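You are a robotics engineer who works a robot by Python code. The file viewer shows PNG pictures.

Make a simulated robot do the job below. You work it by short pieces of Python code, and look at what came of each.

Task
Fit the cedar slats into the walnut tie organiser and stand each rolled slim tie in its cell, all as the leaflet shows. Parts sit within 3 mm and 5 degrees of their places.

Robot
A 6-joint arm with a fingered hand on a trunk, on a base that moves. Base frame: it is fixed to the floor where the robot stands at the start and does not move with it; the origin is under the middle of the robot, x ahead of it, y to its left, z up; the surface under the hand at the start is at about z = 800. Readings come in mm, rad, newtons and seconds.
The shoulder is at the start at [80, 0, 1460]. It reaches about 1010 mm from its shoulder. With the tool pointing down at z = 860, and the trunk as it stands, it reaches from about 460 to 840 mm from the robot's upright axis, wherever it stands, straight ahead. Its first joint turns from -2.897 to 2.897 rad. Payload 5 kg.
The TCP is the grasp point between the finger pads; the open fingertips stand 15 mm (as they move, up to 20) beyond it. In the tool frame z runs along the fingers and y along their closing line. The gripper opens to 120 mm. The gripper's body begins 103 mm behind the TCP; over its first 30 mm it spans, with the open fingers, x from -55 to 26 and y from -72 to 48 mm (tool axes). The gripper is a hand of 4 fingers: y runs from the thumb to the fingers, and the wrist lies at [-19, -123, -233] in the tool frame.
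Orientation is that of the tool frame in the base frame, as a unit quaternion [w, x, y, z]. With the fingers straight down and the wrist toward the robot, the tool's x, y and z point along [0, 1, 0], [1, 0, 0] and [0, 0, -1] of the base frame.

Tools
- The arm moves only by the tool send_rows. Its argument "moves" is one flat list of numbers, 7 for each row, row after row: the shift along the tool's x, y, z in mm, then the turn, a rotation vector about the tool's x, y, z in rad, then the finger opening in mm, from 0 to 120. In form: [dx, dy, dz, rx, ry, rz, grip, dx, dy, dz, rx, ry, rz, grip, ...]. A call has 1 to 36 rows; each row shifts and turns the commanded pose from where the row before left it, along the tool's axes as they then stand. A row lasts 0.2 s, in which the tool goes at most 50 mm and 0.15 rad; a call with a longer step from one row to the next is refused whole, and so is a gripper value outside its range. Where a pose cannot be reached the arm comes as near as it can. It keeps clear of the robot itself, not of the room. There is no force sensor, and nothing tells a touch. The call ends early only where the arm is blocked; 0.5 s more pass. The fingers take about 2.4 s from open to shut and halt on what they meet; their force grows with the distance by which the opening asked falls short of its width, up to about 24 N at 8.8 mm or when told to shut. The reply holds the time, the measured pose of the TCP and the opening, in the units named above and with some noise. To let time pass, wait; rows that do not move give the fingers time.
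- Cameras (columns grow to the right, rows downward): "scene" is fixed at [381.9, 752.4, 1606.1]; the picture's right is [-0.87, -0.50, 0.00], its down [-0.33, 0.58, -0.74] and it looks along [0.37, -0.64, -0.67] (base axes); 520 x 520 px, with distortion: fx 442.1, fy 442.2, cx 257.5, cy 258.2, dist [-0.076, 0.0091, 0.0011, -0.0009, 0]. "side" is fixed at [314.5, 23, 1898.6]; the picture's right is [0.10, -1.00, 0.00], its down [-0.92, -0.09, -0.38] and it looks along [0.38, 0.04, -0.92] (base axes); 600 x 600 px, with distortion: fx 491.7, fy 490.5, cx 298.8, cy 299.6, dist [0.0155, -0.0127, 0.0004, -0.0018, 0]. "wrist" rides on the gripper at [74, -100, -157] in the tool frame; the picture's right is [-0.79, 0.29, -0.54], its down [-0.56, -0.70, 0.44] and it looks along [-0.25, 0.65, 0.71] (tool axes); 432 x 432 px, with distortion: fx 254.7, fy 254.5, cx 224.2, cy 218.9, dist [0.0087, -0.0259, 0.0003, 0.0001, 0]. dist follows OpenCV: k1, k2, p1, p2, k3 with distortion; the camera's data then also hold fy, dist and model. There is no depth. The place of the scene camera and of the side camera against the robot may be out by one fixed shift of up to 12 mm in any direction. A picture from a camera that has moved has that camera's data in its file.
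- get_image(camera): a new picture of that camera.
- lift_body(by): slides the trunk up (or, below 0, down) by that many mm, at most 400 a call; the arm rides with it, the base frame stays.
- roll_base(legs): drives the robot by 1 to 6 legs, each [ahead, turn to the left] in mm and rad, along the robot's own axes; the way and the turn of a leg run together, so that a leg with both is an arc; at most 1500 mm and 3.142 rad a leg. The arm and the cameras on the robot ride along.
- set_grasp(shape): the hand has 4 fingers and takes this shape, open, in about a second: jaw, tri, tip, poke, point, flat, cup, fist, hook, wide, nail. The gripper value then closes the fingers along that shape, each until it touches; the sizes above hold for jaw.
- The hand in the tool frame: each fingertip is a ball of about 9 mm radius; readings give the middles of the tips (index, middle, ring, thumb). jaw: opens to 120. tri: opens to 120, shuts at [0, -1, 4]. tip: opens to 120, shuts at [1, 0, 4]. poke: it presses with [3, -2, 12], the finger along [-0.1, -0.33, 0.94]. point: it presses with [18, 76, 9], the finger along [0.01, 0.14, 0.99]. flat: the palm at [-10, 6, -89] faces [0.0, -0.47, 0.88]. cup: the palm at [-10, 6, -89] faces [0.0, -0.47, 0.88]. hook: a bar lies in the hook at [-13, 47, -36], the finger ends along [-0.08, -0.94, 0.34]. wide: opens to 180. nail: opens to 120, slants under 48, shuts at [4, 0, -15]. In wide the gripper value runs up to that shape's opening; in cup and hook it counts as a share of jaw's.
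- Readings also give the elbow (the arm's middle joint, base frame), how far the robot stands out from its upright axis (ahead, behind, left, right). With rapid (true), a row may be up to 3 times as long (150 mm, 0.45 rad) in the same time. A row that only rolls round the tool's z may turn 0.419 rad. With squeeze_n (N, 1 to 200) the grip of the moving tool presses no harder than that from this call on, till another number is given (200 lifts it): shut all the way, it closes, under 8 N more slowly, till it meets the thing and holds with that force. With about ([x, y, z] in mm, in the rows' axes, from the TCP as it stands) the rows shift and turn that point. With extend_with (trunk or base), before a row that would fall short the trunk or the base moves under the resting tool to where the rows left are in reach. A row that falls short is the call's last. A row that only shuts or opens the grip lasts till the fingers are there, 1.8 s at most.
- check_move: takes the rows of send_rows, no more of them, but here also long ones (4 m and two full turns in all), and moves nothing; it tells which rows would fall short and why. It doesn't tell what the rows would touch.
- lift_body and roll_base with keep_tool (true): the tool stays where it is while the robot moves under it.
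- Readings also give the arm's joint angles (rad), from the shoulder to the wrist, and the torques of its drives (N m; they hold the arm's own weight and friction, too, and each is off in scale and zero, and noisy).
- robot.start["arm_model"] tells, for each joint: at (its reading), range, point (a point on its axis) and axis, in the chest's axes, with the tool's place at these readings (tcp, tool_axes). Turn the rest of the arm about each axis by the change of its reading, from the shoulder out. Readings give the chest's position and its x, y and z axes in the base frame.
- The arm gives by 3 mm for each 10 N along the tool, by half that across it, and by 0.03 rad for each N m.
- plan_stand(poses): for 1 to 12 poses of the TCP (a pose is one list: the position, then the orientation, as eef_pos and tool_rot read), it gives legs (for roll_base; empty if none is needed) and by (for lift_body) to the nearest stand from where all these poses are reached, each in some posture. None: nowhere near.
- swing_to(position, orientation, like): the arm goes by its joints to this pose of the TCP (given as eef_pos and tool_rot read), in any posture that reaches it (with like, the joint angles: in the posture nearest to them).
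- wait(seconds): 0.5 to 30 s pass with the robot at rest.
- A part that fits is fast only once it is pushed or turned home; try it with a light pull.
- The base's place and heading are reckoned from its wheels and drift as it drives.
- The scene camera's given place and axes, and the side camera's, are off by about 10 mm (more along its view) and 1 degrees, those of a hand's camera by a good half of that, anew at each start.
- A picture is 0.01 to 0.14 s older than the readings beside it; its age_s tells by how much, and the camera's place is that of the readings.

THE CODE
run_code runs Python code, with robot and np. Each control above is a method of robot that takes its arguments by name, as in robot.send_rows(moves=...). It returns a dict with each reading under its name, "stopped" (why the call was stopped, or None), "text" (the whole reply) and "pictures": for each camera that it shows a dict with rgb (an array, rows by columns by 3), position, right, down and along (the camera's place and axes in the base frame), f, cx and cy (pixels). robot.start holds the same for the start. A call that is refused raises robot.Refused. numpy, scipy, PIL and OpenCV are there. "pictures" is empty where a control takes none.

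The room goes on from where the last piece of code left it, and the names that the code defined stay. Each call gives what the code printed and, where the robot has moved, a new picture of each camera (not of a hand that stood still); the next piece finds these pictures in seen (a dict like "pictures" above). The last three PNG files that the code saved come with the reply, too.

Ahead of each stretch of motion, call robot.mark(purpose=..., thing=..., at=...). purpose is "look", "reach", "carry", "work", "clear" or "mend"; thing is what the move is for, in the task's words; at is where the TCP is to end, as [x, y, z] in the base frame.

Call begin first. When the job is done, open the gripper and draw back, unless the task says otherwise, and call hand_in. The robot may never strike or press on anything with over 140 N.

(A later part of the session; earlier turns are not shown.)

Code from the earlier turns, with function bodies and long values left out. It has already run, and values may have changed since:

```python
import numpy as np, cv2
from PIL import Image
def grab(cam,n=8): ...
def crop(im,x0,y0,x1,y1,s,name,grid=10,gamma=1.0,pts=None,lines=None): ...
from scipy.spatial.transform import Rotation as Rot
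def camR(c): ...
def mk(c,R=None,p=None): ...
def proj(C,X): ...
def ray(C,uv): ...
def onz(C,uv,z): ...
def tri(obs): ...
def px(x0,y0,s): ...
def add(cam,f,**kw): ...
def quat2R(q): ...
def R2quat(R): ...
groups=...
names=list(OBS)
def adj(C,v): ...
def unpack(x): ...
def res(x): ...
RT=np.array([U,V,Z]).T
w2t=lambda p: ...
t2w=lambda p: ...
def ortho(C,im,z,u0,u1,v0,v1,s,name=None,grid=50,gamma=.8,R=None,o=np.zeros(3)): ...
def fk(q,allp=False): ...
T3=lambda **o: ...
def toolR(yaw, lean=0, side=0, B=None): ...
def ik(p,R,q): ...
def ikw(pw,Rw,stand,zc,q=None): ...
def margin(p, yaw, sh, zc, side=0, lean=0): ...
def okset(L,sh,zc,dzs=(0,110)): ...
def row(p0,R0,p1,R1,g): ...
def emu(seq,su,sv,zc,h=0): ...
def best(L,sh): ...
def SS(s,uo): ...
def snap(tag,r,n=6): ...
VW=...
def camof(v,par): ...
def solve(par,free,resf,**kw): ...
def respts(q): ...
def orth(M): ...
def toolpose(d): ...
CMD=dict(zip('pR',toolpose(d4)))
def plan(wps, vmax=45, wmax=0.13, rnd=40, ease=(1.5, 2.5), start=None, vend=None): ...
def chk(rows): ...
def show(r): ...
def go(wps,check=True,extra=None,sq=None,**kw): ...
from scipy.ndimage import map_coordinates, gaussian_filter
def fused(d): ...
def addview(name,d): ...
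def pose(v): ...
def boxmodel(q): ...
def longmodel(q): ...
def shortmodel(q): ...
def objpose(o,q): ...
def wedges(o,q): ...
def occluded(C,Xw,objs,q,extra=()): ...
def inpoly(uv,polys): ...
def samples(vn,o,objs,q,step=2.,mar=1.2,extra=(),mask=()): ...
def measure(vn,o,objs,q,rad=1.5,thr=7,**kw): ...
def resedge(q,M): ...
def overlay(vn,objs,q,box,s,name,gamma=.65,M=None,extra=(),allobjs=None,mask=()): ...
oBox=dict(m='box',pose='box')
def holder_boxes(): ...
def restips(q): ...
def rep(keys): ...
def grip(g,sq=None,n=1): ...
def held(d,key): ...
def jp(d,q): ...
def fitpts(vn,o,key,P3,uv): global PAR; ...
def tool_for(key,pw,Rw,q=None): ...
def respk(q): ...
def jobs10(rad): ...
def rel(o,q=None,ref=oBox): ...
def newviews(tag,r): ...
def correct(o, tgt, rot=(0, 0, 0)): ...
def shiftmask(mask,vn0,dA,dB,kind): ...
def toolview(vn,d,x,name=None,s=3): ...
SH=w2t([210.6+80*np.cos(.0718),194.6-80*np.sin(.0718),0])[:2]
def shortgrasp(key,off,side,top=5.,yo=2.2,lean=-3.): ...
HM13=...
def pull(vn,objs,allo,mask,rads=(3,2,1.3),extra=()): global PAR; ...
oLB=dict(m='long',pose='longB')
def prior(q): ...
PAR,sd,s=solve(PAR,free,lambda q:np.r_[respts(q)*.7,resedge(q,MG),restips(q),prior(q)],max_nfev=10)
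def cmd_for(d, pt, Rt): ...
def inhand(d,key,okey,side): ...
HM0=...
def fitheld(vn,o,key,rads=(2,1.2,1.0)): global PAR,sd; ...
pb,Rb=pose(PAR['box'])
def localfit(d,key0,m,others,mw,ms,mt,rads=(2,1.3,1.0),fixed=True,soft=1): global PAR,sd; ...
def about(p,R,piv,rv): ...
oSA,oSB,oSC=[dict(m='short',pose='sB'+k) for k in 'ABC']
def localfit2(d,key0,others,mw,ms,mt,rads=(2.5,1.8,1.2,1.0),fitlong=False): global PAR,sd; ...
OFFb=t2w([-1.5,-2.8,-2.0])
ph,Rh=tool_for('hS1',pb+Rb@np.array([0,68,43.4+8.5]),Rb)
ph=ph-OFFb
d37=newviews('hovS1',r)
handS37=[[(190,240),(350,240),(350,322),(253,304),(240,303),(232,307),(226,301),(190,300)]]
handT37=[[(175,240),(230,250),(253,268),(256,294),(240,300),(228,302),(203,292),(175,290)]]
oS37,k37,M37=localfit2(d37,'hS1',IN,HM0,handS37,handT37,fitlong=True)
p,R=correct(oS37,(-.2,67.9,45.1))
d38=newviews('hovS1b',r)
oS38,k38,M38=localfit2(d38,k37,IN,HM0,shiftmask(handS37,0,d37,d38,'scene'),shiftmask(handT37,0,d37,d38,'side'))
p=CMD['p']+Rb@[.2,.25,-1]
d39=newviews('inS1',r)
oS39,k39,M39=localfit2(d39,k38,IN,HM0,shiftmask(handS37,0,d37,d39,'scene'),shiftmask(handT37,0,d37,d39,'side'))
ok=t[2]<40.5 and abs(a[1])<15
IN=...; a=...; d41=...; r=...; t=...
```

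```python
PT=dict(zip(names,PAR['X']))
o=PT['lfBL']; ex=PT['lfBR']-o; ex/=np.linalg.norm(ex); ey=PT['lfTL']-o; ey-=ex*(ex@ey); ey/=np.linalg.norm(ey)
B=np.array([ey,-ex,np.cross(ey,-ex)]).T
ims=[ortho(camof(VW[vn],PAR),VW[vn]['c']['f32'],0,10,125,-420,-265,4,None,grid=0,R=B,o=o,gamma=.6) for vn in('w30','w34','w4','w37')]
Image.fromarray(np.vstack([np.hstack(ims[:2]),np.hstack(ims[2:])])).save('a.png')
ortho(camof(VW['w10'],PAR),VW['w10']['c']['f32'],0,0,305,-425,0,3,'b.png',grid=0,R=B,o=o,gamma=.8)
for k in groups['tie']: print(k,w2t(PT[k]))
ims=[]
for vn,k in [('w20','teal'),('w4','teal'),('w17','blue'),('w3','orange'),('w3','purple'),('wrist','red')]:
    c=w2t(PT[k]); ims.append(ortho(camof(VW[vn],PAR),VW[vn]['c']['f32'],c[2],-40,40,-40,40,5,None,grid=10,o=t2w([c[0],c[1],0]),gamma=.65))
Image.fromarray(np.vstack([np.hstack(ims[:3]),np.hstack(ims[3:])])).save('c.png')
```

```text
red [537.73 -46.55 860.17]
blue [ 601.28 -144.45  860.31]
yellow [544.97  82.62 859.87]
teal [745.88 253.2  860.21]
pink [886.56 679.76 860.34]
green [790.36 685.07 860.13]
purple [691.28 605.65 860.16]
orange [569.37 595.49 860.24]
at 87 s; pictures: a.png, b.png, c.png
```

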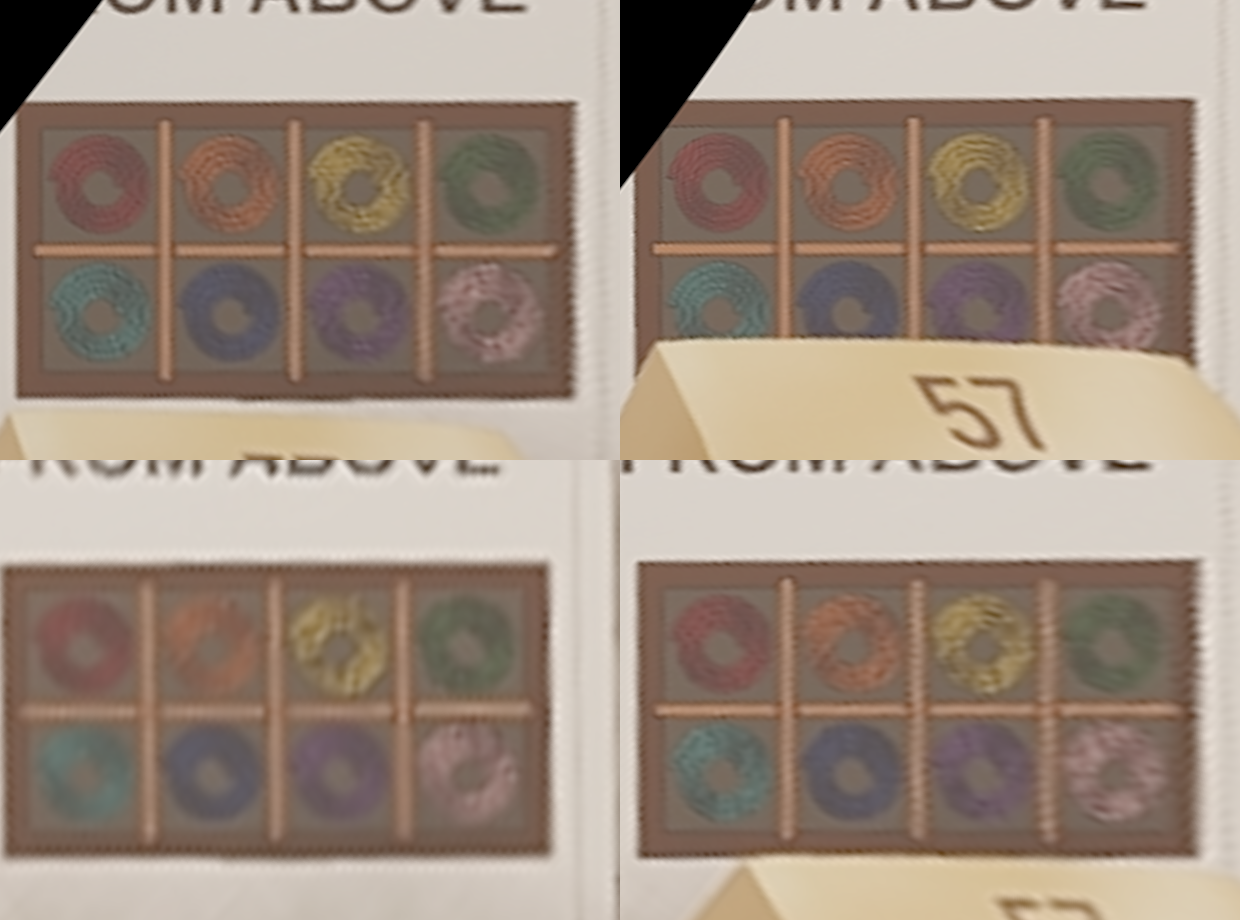

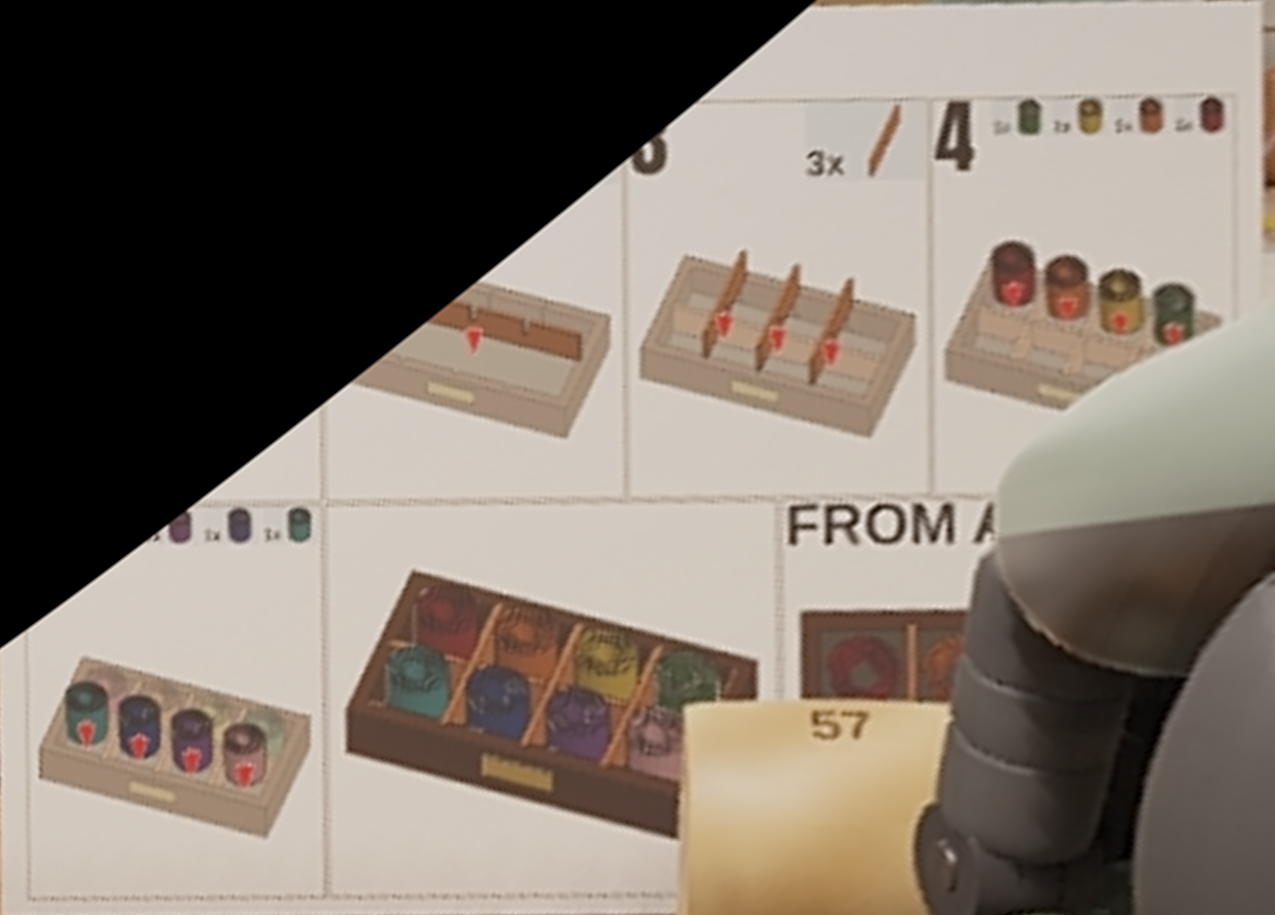

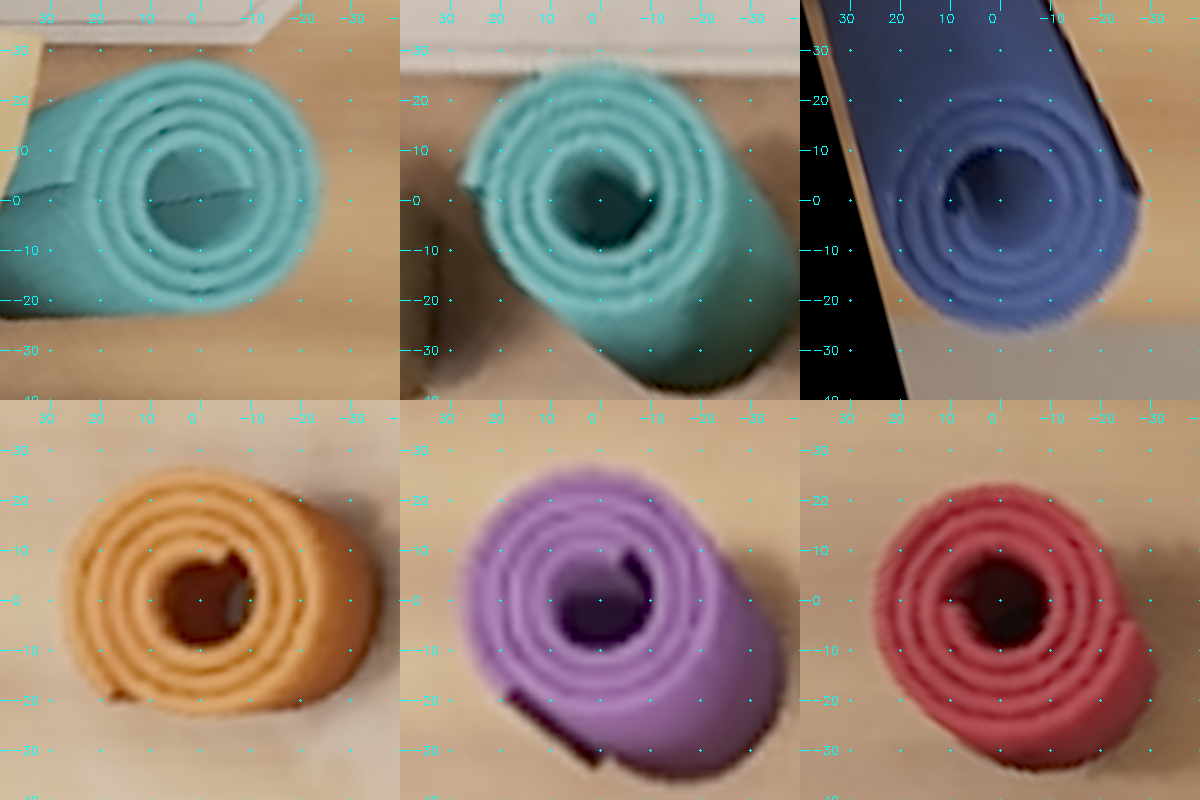

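```python
def tieview(vn,c,s=5,w=40,gamma=.65,grid=10):
    return ortho(camof(VW[vn],PAR),VW[vn]['c']['f32'],c[2],-w,w,-w,w,s,None,grid=grid,o=t2w([c[0],c[1],0]),gamma=gamma)
TIE={k:w2t(PT[k]) for k in groups['tie']}
L=[('w3','green'),('w3','pink'),('w4','yellow'),('wrist','yellow'),('side','yellow'),('side','green'),('side','pink'),('scene','green'),('w15','pink'),('w29','blue'),('w19','blue'),('w26','teal')]
ims=[tieview(vn,TIE[k],s=4) for vn,k in L]
Image.fromarray(np.vstack([np.hstack(ims[i:i+4]) for i in(0,4,8)])).save('a.png')
ims=[ortho(camof(VW[vn],PAR),VW[vn]['c']['f32'],0,45,105,-415,-275,9,None,grid=0,R=B,o=o,gamma=.6) for vn in('w34','w26')]
Image.fromarray(np.vstack(ims)).save('b.png')
```

```text
at 87 s; pictures: a.png, b.png
```

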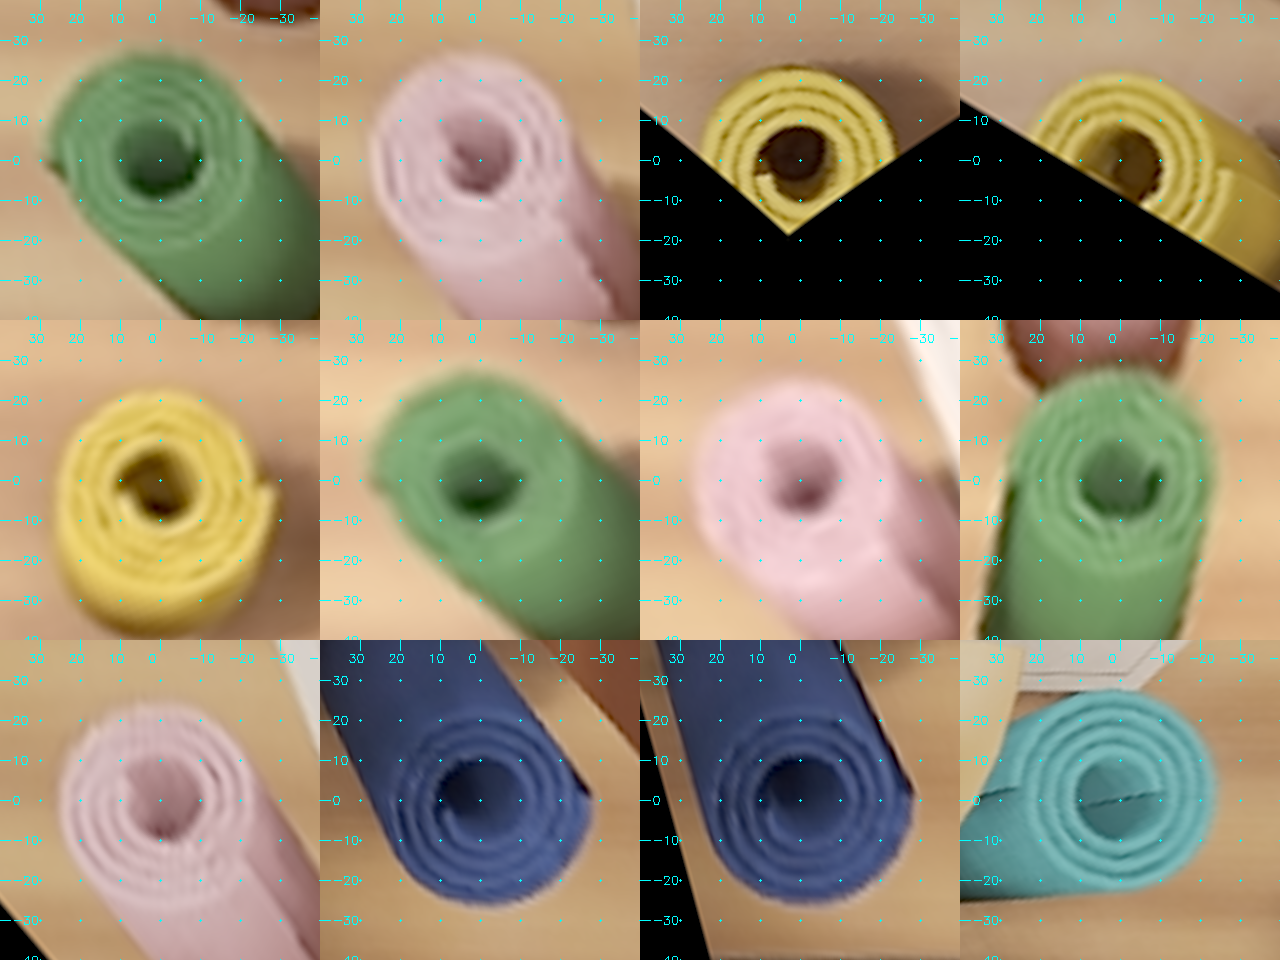

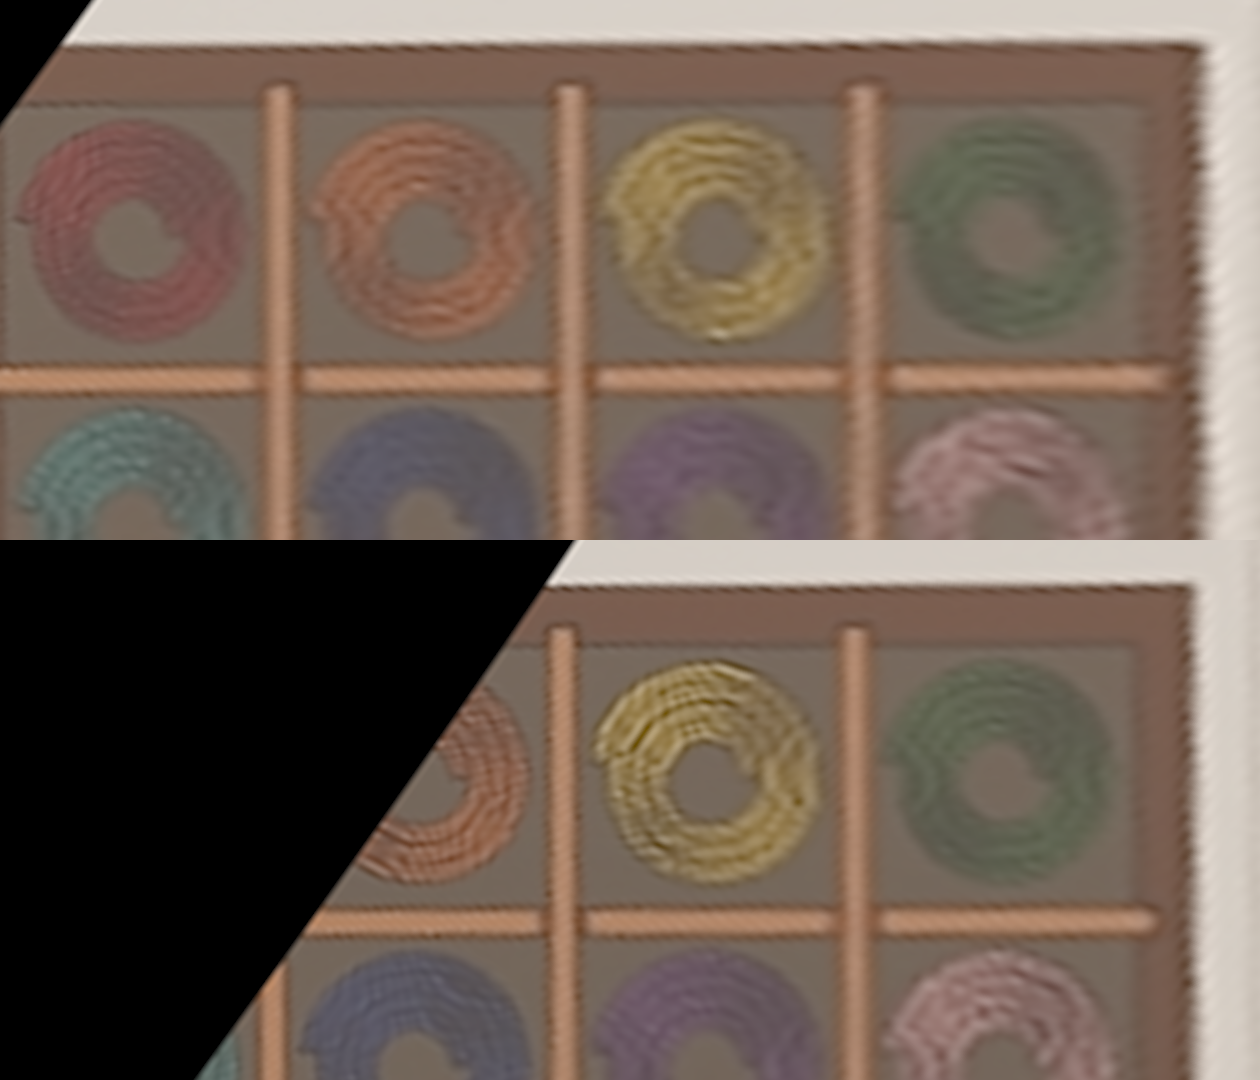

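```python
CELL={k:w2t(pb+Rb@np.array([du,dv,0])) for k,(du,dv) in dict(red=(34,102),orange=(34,34),yellow=(34,-34),green=(34,-102),teal=(-34,102),blue=(-34,34),purple=(-34,-34),pink=(-34,-102)).items()}
def yawrange(p,zc,side=0,mr=10,mj=.04,dzs=(0,),lean=-1.7):
    ys=[y for y in range(-179,181,1) if all((lambda m:m[0]>mr and m[1]>mj)(margin(np.array(p)+[0,0,dz],y,SH,zc,side,lean)) for dz in dzs)]
    if not ys: return None
    out=[];a=ys[0];b=a
    for y in ys[1:]:
        if y==b+1: b=y
        else: out.append((a,b));a=b=y
    return out+[(a,b)]
for k in ['green','yellow','orange','red','pink','purple','blue','teal']:
    print(k)
    for zc in (1180,1250,1320,1380,1440,1510,1555):
        print('   ',zc,'pick',yawrange(np.r_[TIE[k][:2],857],zc,dzs=(0,60)),' place',yawrange(np.r_[CELL[k][:2],869],zc,dzs=(0,55)))
```

```text
green
    1180 pick [(-56, 122)]  place None
    1250 pick [(-61, 116)]  place [(-26, 26)]
    1320 pick [(-53, 108)]  place [(-58, 58)]
    1380 pick [(-43, 98)]  place [(-73, 74)]
    1440 pick [(-29, 84)]  place [(-86, 89)]
    1510 pick [(-6, 60)]  place [(-104, 110)]
    1555 pick None  place [(-121, 134)]
yellow
    1180 pick None  place None
    1250 pick [(-45, -17)]  place [(-19, 37)]
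    1320 pick [(-83, 23)]  place [(-49, 68)]
    1380 pick [(-98, 40)]  place [(-64, 83)]
    1440 pick [(-112, 55)]  place [(-78, 98)]
    1510 pick [(-128, 74)]  place [(-96, 120)]
    1555 pick [(-143, 92)]  place [(-114, 146)]
orange
    1180 pick None  place None
    1250 pick [(1, 88)]  place [(-15, 50)]
    1320 pick [(-22, 111)]  place [(-43, 78)]
    1380 pick [(-36, 126)]  place [(-57, 94)]
    1440 pick [(-50, 142)]  place [(-71, 109)]
    1510 pick [(-72, 173)]  place [(-89, 132)]
    1555 pick [(-92, 161)]  place [(-110, 166)]
red
    1180 pick None  place None
    1250 pick [(-80, -7)]  place [(-13, 66)]
    1320 pick [(-106, 19)]  place [(-38, 90)]
    1380 pick [(-120, 34)]  place [(-52, 106)]
    1440 pick [(-133, 49)]  place [(-66, 121)]
    1510 pick [(-153, 74)]  place [(-86, 148)]
    1555 pick [(-177, 96)]  place [(-119, 151)]
pink
    1180 pick [(-38, 84)]  place None
    1250 pick [(-32, 78)]  place None
    1320 pick [(-22, 68)]  place [(-51, 48)]
    1380 pick [(-7, 53)]  place [(-67, 66)]
    1440 pick None  place [(-80, 81)]
    1510 pick None  place [(-97, 100)]
    1555 pick None  place [(-110, 115)]
purple
    1180 pick [(-7, 87)]  place None
    1250 pick [(-30, 108)]  place None
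    1320 pick [(-46, 125)]  place [(-41, 59)]
    1380 pick [(-60, 146)]  place [(-57, 77)]
    1440 pick [(-87, 141)]  place [(-70, 92)]
    1510 pick [(-66, 119)]  place [(-87, 111)]
    1555 pick [(-51, 104)]  place [(-100, 127)]
blue
    1180 pick [(-82, -2)]  place None
    1250 pick [(-108, 21)]  place None
    1320 pick [(-125, 39)]  place [(-32, 72)]
    1380 pick [(-139, 56)]  place [(-48, 89)]
    1440 pick [(-159, 67)]  place [(-62, 104)]
    1510 pick [(-155, 44)]  place [(-78, 123)]
    1555 pick [(-140, 28)]  place [(-92, 140)]
teal
    1180 pick [(-4, 12)]  place None
    1250 pick [(-55, 57)]  place [(9, 48)]
    1320 pick [(-74, 76)]  place [(-27, 84)]
    1380 pick [(-87, 91)]  place [(-42, 101)]
    1440 pick [(-103, 111)]  place [(-55, 116)]
    1510 pick [(-128, 107)]  place [(-72, 136)]
    1555 pick [(-110, 90)]  place [(-88, 156)]
at 87 s; pictures: none, as the robot has not moved
```

```python
from scipy.ndimage import spline_filter
PAR['tied']=np.array([27.2,4.55,4.2,56.8,173.])   # tail radius, pitch, band, height, inner end angle
def tiept(kind,ph,z,sh):
    R0,p,bw,h,ae=sh; ph=np.asarray(ph,float); kind=np.asarray(kind); z=np.asarray(z,float)
    ph=np.where(kind==5,np.radians(1080+ae),ph); r=R0-p*ph/(2*np.pi)
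    r=r-np.where(kind==1,(p+bw)/2,0)-np.where(kind==2,bw,0)-np.where((kind==3)|(kind==5),bw*z,0)
    zz=np.where((kind==3)|(kind==5),0,-h*z)
    return np.c_[r*np.cos(ph),-r*np.sin(ph),zz]
def tiesamples(C,pR,sh,zmin=None):
    p,R=pR; co=(C['p']-p)@R; K=[];PH=[];ZZ=[];DP=[];DZ=[]
    def addk(k,ph,z,dp,dz):
        ph,z=np.broadcast_arrays(np.atleast_1d(ph),np.atleast_1d(z)); K.extend([k]*len(ph));PH.extend(ph);ZZ.extend(z);DP.extend([dp]*len(ph));DZ.extend([dz]*len(ph))
    pe=np.radians(1080+sh[4]); ph=np.radians(np.arange(6,345,5.))
    addk(0,ph,0,.01,0); addk(1,np.arange(.15,pe-2*np.pi-.1,.12),0,.01,0); addk(2,np.arange(pe-2*np.pi+.7,pe-.2,.2),0,.01,0)
    addk(3,0,[.35,.5,.65],0,.01); addk(5,0,[.35,.5,.65],0,.01)
    ph2=np.radians(np.arange(0,360,.5)); X=tiept(0*ph2,ph2,0*ph2,sh); T=np.gradient(X,axis=0); N=np.c_[-T[:,1],T[:,0]]; fac=((co[:2]-X[:,:2])*N).sum(1)>0
    zs=np.arange(.06,.95,.04)
    for i in np.nonzero(fac[1:]!=fac[:-1])[0]:
        if ph2[i]<np.radians(322): addk(4,ph2[i],zs,0,.01)
    if fac[0] or (co[1]>0 and fac[-70:].any()) : addk(6,0.,zs,0,.01)
    addk(7,ph[np.interp(ph,ph2,fac*1.)>.9][1:-1],1,.01,0)
    K,PH,ZZ,DP,DZ=map(np.array,(K,PH,ZZ,DP,DZ))
    Xw=tiept(K,PH,ZZ,sh)@R.T+p; uv=proj(C,Xw); tg=proj(C,tiept(K,PH+DP,ZZ+DZ,sh)@R.T+p)-uv; tg/=np.linalg.norm(tg,axis=1,keepdims=True)
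    return K,PH,ZZ,Xw,uv,tg
def tiemeasure(vn,pf,q,rad=1.5,mask=(),occ=(),kinds=None,zmin=None):
    C=camof(VW[vn],q); K,PH,ZZ,Xw,uv,tg=tiesamples(C,pf(q),q['tied']); im=VW[vn]['c']['f32']; Hh,Ww=im.shape[:2]
    ok=(uv[:,0]>3)&(uv[:,0]<Ww-4)&(uv[:,1]>3)&(uv[:,1]<Hh-4)
    if len(mask): ok&=~inpoly(uv,mask)
    if len(occ): ok&=~occluded(C,Xw,occ,q)
    if zmin is not None: ok&=Xw[:,2]>zmin
    scale=C['K'][0,0]/np.linalg.norm(C['p']-pf(q)[0])
    if scale<.55: ok&=~np.isin(K,[1,3,5])
    if kinds is not None: ok&=np.isin(K,kinds)
    K,PH,ZZ,uv,tg=K[ok],PH[ok],ZZ[ok],uv[ok],tg[ok]; nr=np.c_[-tg[:,1],tg[:,0]]
    if 'spl' not in VW[vn]: VW[vn]['spl']=[spline_filter(im[...,c].astype(float),3) for c in range(3)]
    ss=np.arange(-rad-1.4,rad+1.41,.1); G=uv[:,None,None,:]+ss[None,:,None,None]*nr[:,None,None,:]+np.array([-.7,0,.7])[None,None,:,None]*tg[:,None,None,:]
    pr=np.stack([map_coordinates(VW[vn]['spl'][c],[G[...,1],G[...,0]],order=3,prefilter=False,mode='nearest').mean(2) for c in range(3)],-1)
    g=np.linalg.norm(pr[:,18:-6]-pr[:,6:-18],axis=2)/1.2/1.732; lum=pr.mean(2); rg=(lum[:,24:]+lum[:,:-24])/2-lum[:,12:-12]
    g=np.where((K==1)[:,None],rg*2,g); sc=ss[12:-12]
    pk=(g[:,1:-1]>=g[:,2:])&(g[:,1:-1]>g[:,:-2]); score=np.where(pk,g[:,1:-1]*np.exp(-(sc[1:-1]/rad)**2),0)
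    j=score.argmax(1)+1; ar=np.arange(len(j)); gm=g[ar,j]; ok=(score.max(1)>0)&(gm>3)
    den=g[ar,j-1]-2*gm+g[ar,j+1]; off=sc[j]+.05*(g[ar,j-1]-g[ar,j+1])/np.where(den==0,-1,den)
    w=np.minimum(1,gm/12)/np.select([K==1,K==0,K==2,K==3,K==5],[.6,.7,1.,.5,.7],.8)
    return dict(vn=vn,pf=pf,K=K[ok],PH=PH[ok],ZZ=ZZ[ok],uv=(uv+off[:,None]*nr)[ok],n=nr[ok],w=w[ok])
def restie(q,Ms):
    out=[]
    for m in Ms:
        if not len(m['K']): continue
        p,R=m['pf'](q); out.append(((proj(camof(VW[m['vn']],q),tiept(m['K'],m['PH'],m['ZZ'],q['tied'])@R.T+p)-m['uv'])*m['n']).sum(1)*m['w'])
    return np.concatenate(out)
def standing(key): return lambda q:(t2w(q[key][:3]),RT@Rot.from_rotvec([0,0,q[key][3]]).as_matrix())
def tiepic(vn,pf,size=400,half=None,gamma=.65,m=None,dots=True):
    C=camof(VW[vn],PAR); K,PH,ZZ,Xw,uv,tg=tiesamples(C,pf(PAR),PAR['tied']); c=(uv.min(0)+uv.max(0))/2; half=half or (uv.max(0)-uv.min(0)).max()/2+6; s=size/2/half
    g=(np.arange(size)+.5)/s-half; mx,my=np.meshgrid(c[0]+g,c[1]+g)
    im=cv2.remap(VW[vn]['c']['f32'],mx.astype(np.float32),my.astype(np.float32),cv2.INTER_CUBIC); im=np.ascontiguousarray((255*(np.clip(im,0,255)/255)**gamma).astype(np.uint8))
    if dots:
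        for (u,v),k in zip(uv,K): cv2.circle(im,(int((u-c[0]+half)*s),int((v-c[1]+half)*s)),2 if k in(3,5) else 1,(255,255,255) if k in(3,5,6) else (0,0,0) if k==1 else (255,0,255),-1)
    cv2.putText(im,vn,(4,14),0,.45,(255,255,255),1); return im
def sheet(ims,name,n=4):
    ims=list(ims)+[ims[0]*0]*(-len(ims)%n); Image.fromarray(np.vstack([np.hstack(ims[i:i+n]) for i in range(0,len(ims),n)])).save(name)
tail0=dict(teal=84,blue=-88,red=-99,yellow=-95,green=92,orange=137,purple=137,pink=-127)
for k in TIE: PAR['T'+k]=np.r_[TIE[k],np.radians(tail0[k])]
hEm=lambda pts:[pts]
TV=dict(teal=[('w4',[]),('w20',[[(0,200),(95,212),(124,250),(124,300),(0,300)]]),('w26',[[(0,170),(95,176),(130,215),(138,250),(0,300)]]),('wrist',[]),('side',[]),('scene',[[(255,274),(290,255),(290,290)]])],
 blue=[('w17',[]),('w19',[]),('w29',[]),('wrist',[]),('side',[]),('scene',[])],red=[('wrist',[]),('side',[]),('scene',[])],yellow=[('w4',[]),('wrist',[]),('side',[]),('scene',[])],
 green=[('w3',[]),('w2',[]),('side',[]),('scene',[])],pink=[('w3',[]),('w15',[]),('side',[]),('scene',[[(92,322),(120,315),(120,340),(92,340)]])],purple=[('w3',[]),('w2',[]),('side',[]),('scene',[])],orange=[('w3',[]),('w2',[]),('side',[]),('scene',[])])
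SF={k:standing('T'+k) for k in TIE}
for it,rad in enumerate((1.8,1.3,1.0,1.0)):
    MT=[tiemeasure(vn,SF[k],PAR,rad=rad if vn[0]=='w' else 1.1,mask=mk_) for k in TV for vn,mk_ in TV[k]]
    PAR,sd,s=solve(PAR,['T'+k for k in TV]+(['tied'] if it else []),lambda q:np.r_[restie(q,MT),[(q['T'+k][2]-q['tied'][3]-803.4)/.3 for k in TV],(q['tied']-[27.2,4.55,4.2,56.8,173.])/[1,.5,.5,2,8]],max_nfev=10)
print(PAR['tied'],s.cost,len(s.fun))
for k in TV: print(k,PAR['T'+k]*[1,1,1,57.3],sd['T'+k]*[1,1,1,57.3])
sheet([tiepic(vn,SF[k],330) for k,vn in [('teal','w20'),('teal','w26'),('teal','w4'),('blue','w17'),('blue','w29'),('red','wrist'),('yellow','wrist'),('green','w3'),('pink','w15'),('pink','w3'),('purple','w3'),('orange','w3')]],'a.png')
```

```text
[ 27.65   4.54   3.91  57.08 171.23] 501.9562216666706 6971
teal [747.51 253.39 859.36  85.75] [0.04 0.07 0.09 0.32]
blue [ 600.48 -145.57  859.97  -85.42] [0.06 0.04 0.06 0.42]
red [536.73 -46.28 859.77 -97.19] [0.08 0.08 0.28 0.68]
yellow [542.63  82.24 859.31 -89.71] [0.07 0.08 0.27 0.52]
green [791.14 685.87 859.98  86.1 ] [0.18 0.13 0.25 2.43]
pink [ 886.63  680.01  859.84 -126.98] [0.22 0.15 0.26 0.51]
purple [692.05 606.58 859.44 137.69] [0.14 0.11 0.26 0.87]
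orange [570.08 596.48 859.32 137.92] [0.07 0.09 0.24 0.57]
at 87 s; pictures: a.png
```

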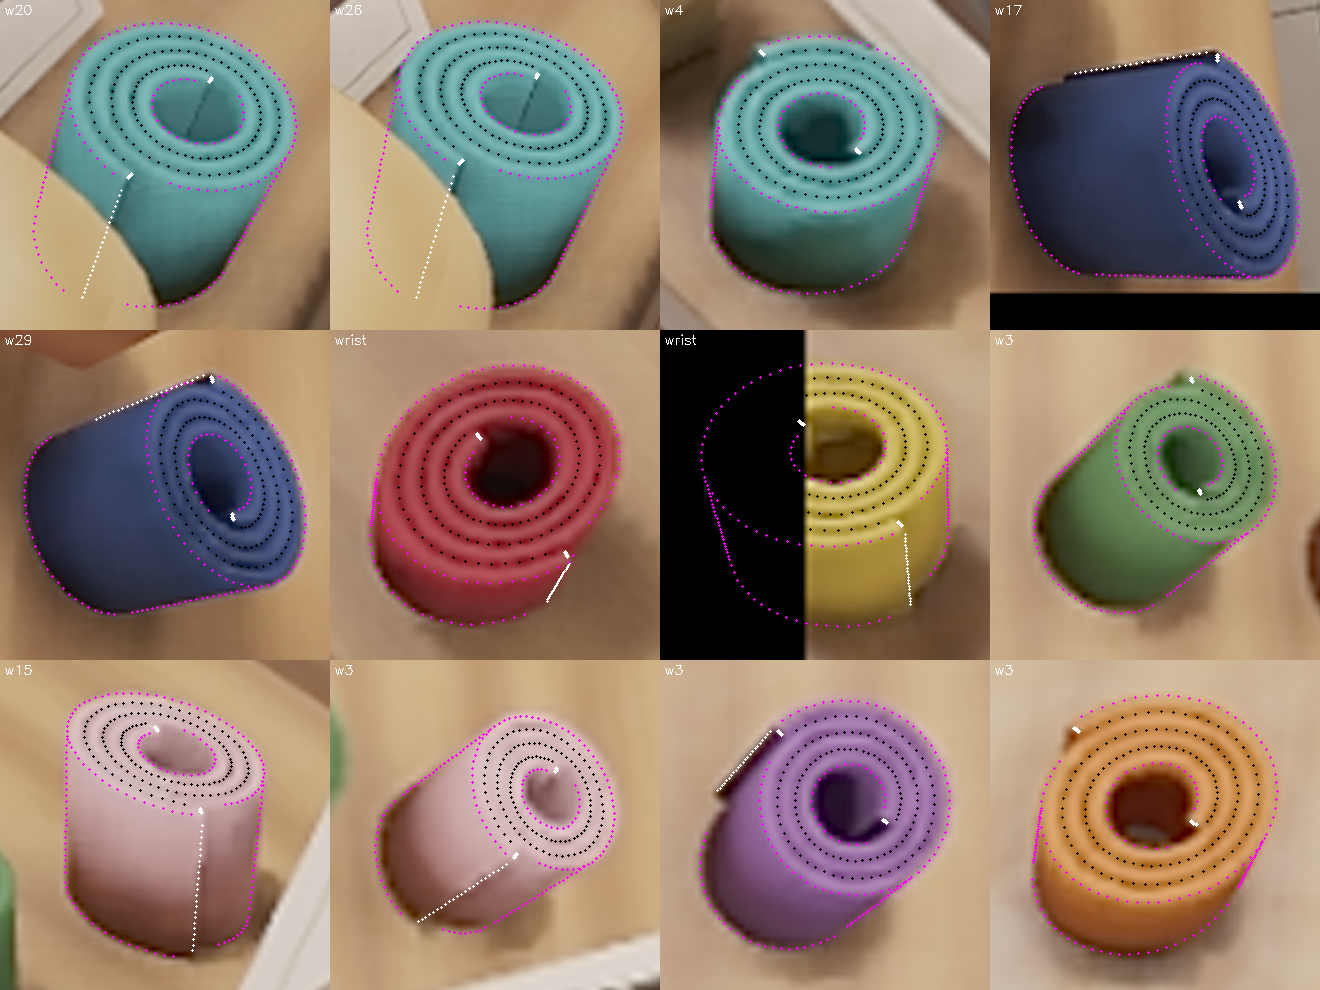

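```python
PAR['Tgreen'][3]=np.radians(91)
TAIL=82.; LEAN=-1.7; DEPTH=6.5; TOP=860.
def rad_at(tail,ang): return 27.65-4.54*((tail-ang)%360)/360
def tiegrasp(k,yaw):
    T=PAR['T'+k]; tl=np.degrees(T[3]); rf=(rad_at(tl,yaw+19)+rad_at(tl,yaw-19))/2; rt=rad_at(tl,yaw+180)
    y0=-.5+((rt+9)-np.sqrt((rf+9)**2-121))/2; R=toolR(yaw,LEAN)
    return t2w([T[0],T[1],TOP-DEPTH])-R@np.array([0,y0,3.8]),R
HM66=[[(186,340),(192,316),(215,300),(240,285),(248,255),(236,246),(214,232),(222,200),(245,172),(300,130),(432,130),(432,360),(350,295),(290,335),(262,352),(228,352),(195,352)]]
gp,Rg=tiegrasp('green',30); print(w2t(gp)); p=gp+[0,0,2]
robot.mark(purpose='reach',thing='green tie',at=[float(a) for a in gp])
p0=CMD['p'].copy()
r=go([(p0+[0,0,45],CMD['R'],18,25),(t2w([715,560,935]),toolR(-25,-2,6),45),(p+[0,0,55],Rg,66),(p,Rg,66,22)],rnd=[20,60,25],ease=(1.5,2)); d42=newviews('atG',r)
sheet([tiepic('w42',SF['green'],600,half=75),tiepic('w42',SF['green'],600,half=75,dots=False)],'a.png',2)
crop(d42['wrist']['f32'],150,160,330,380,5,'b.png',lines=[HM66[0]+HM66[0][:1]],gamma=.65)
```

```text
[791.71 686.2  857.32]
23 rows
t 92.2 tcp(table) [791.1 688.  867.7] err [-0.6  1.8  8.4] rot err mrad [ 15.6 -18.    2.8] w 64.9 stopped None
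  tips [[12.3, 42.1, 5.5], [-11.3, 42.3, 3.8], [-33.0, -8.5, -66.1], [0.7, -43.4, 4.2]] q [-0.367, 0.552, 0.0, 0.862, -0.079, -0.719, 0.129] chest z 1511.7 tq [2.09, 16.21, 2.33, -0.1, -0.44, -0.81, -0.13]
at 92 s; pictures: scene, wrist, side, a.png, b.png
```

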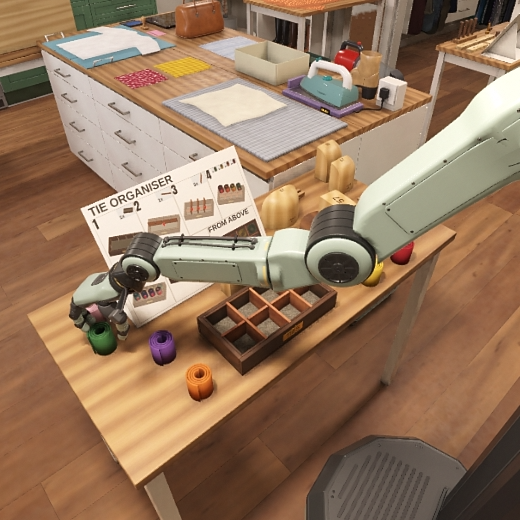

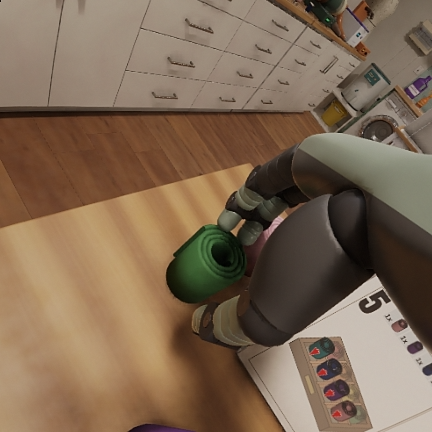

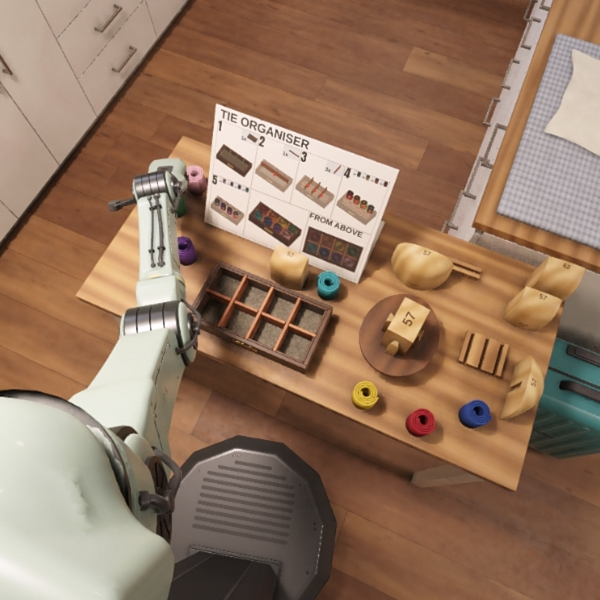

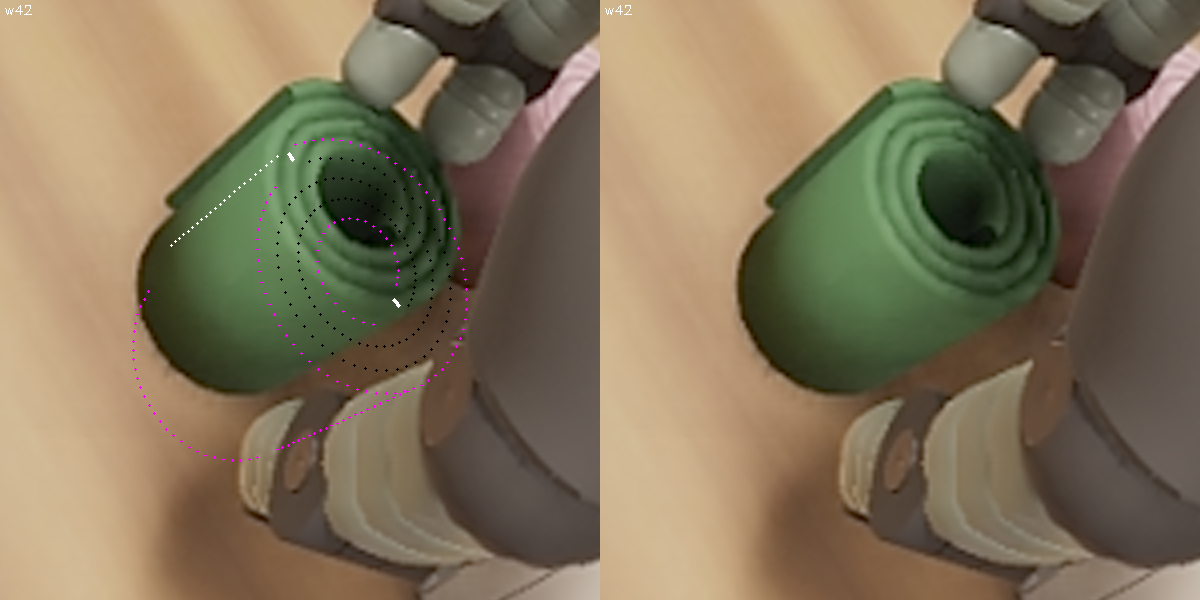

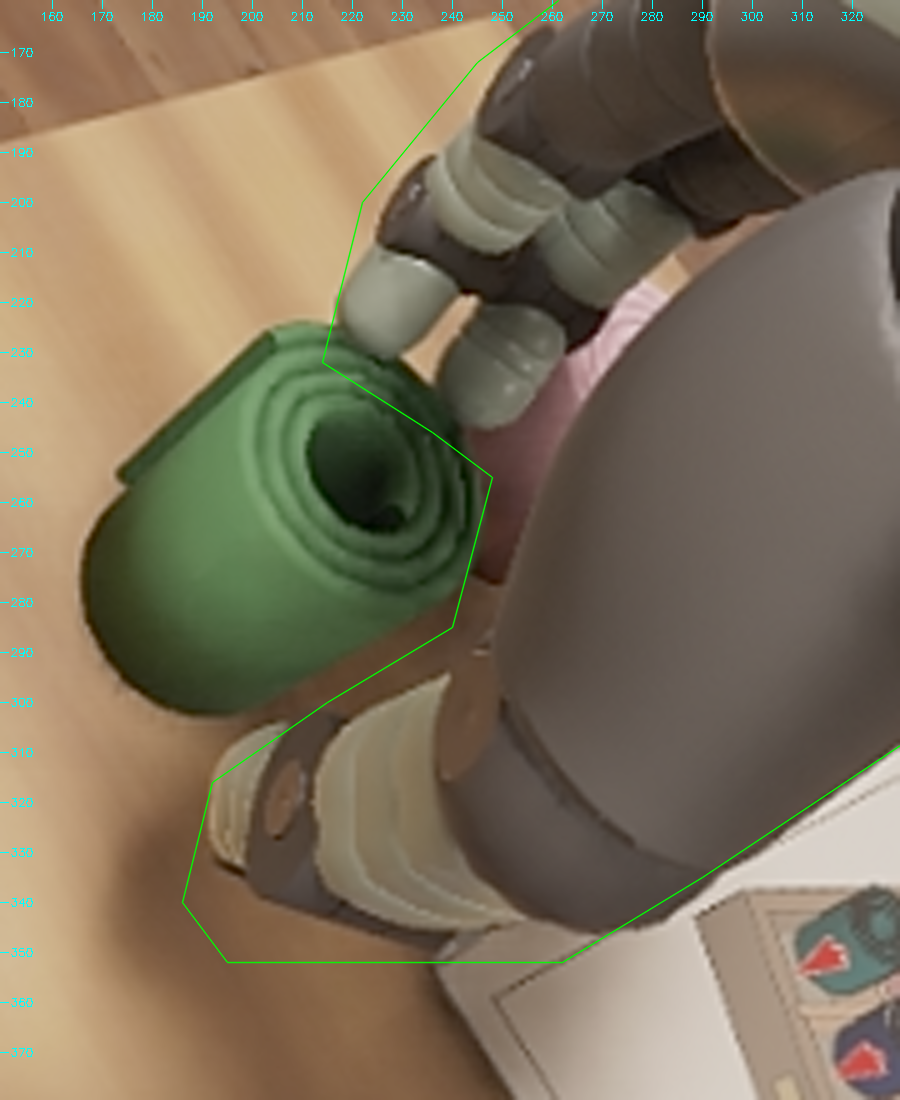

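```python
crop(d42['scene']['f32'],55,255,185,375,8,'a.png',gamma=.7)
crop(d41['scene']['f32'],55,255,185,375,8,'b.png',gamma=.7)
C=camof(VW['scene'],PAR)
tp=np.array(d42['r']['fingertips'])@d42['R'].T+d42['p']; print(w2t(tp)); print(proj(C,tp))
print(d42['r']['text'])
crop(d42['side']['f32'],100,140,230,280,7,'c.png',gamma=.7)
```

```text
[[821.74 719.26 864.54]
 [833.72 698.91 866.13]
 [797.73 652.46 933.09]
 [753.73 666.26 861.19]]
[[ 84.36 328.94]
 [ 90.29 320.47]
 [109.94 298.53]
 [121.6  335.97]]
time_s: 92.2
eef_pos: [967.1, 404.8, 867.7]
tool_rot: [0.015, 0.63, 0.776, 0.022]
gripper_width: 64.9
shape: tri
fingertips: [[12.3, 42.1, 5.5], [-11.3, 42.3, 3.8], [-33.0, -8.5, -66.1], [0.7, -43.4, 4.2]]
joint angles: [-0.367, 0.552, 0.0, 0.862, -0.079, -0.719, 0.129]
joint torques: [2.09, 16.21, 2.33, -0.1, -0.44, -0.81, -0.13]
elbow: [524.5, 259.8, 1181.9]
joints allow a turn about the tool's z of: [0.698, -0.698]
trunk travel left (down, up): [-790.0, 50.0]
robot x, y, heading: [211.4, 192.3, -0.071]
stands out: [823.0, 296.0, 338.0, 338.0]
chest position: [207.0, 193.6, 1511.7]
chest axes: [[0.9975, -0.0709, 0.0021], [0.0709, 0.9975, 0.0007], [-0.0022, -0.0005, 1.0]]
at 92 s; pictures: a.png, b.png, c.png
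```

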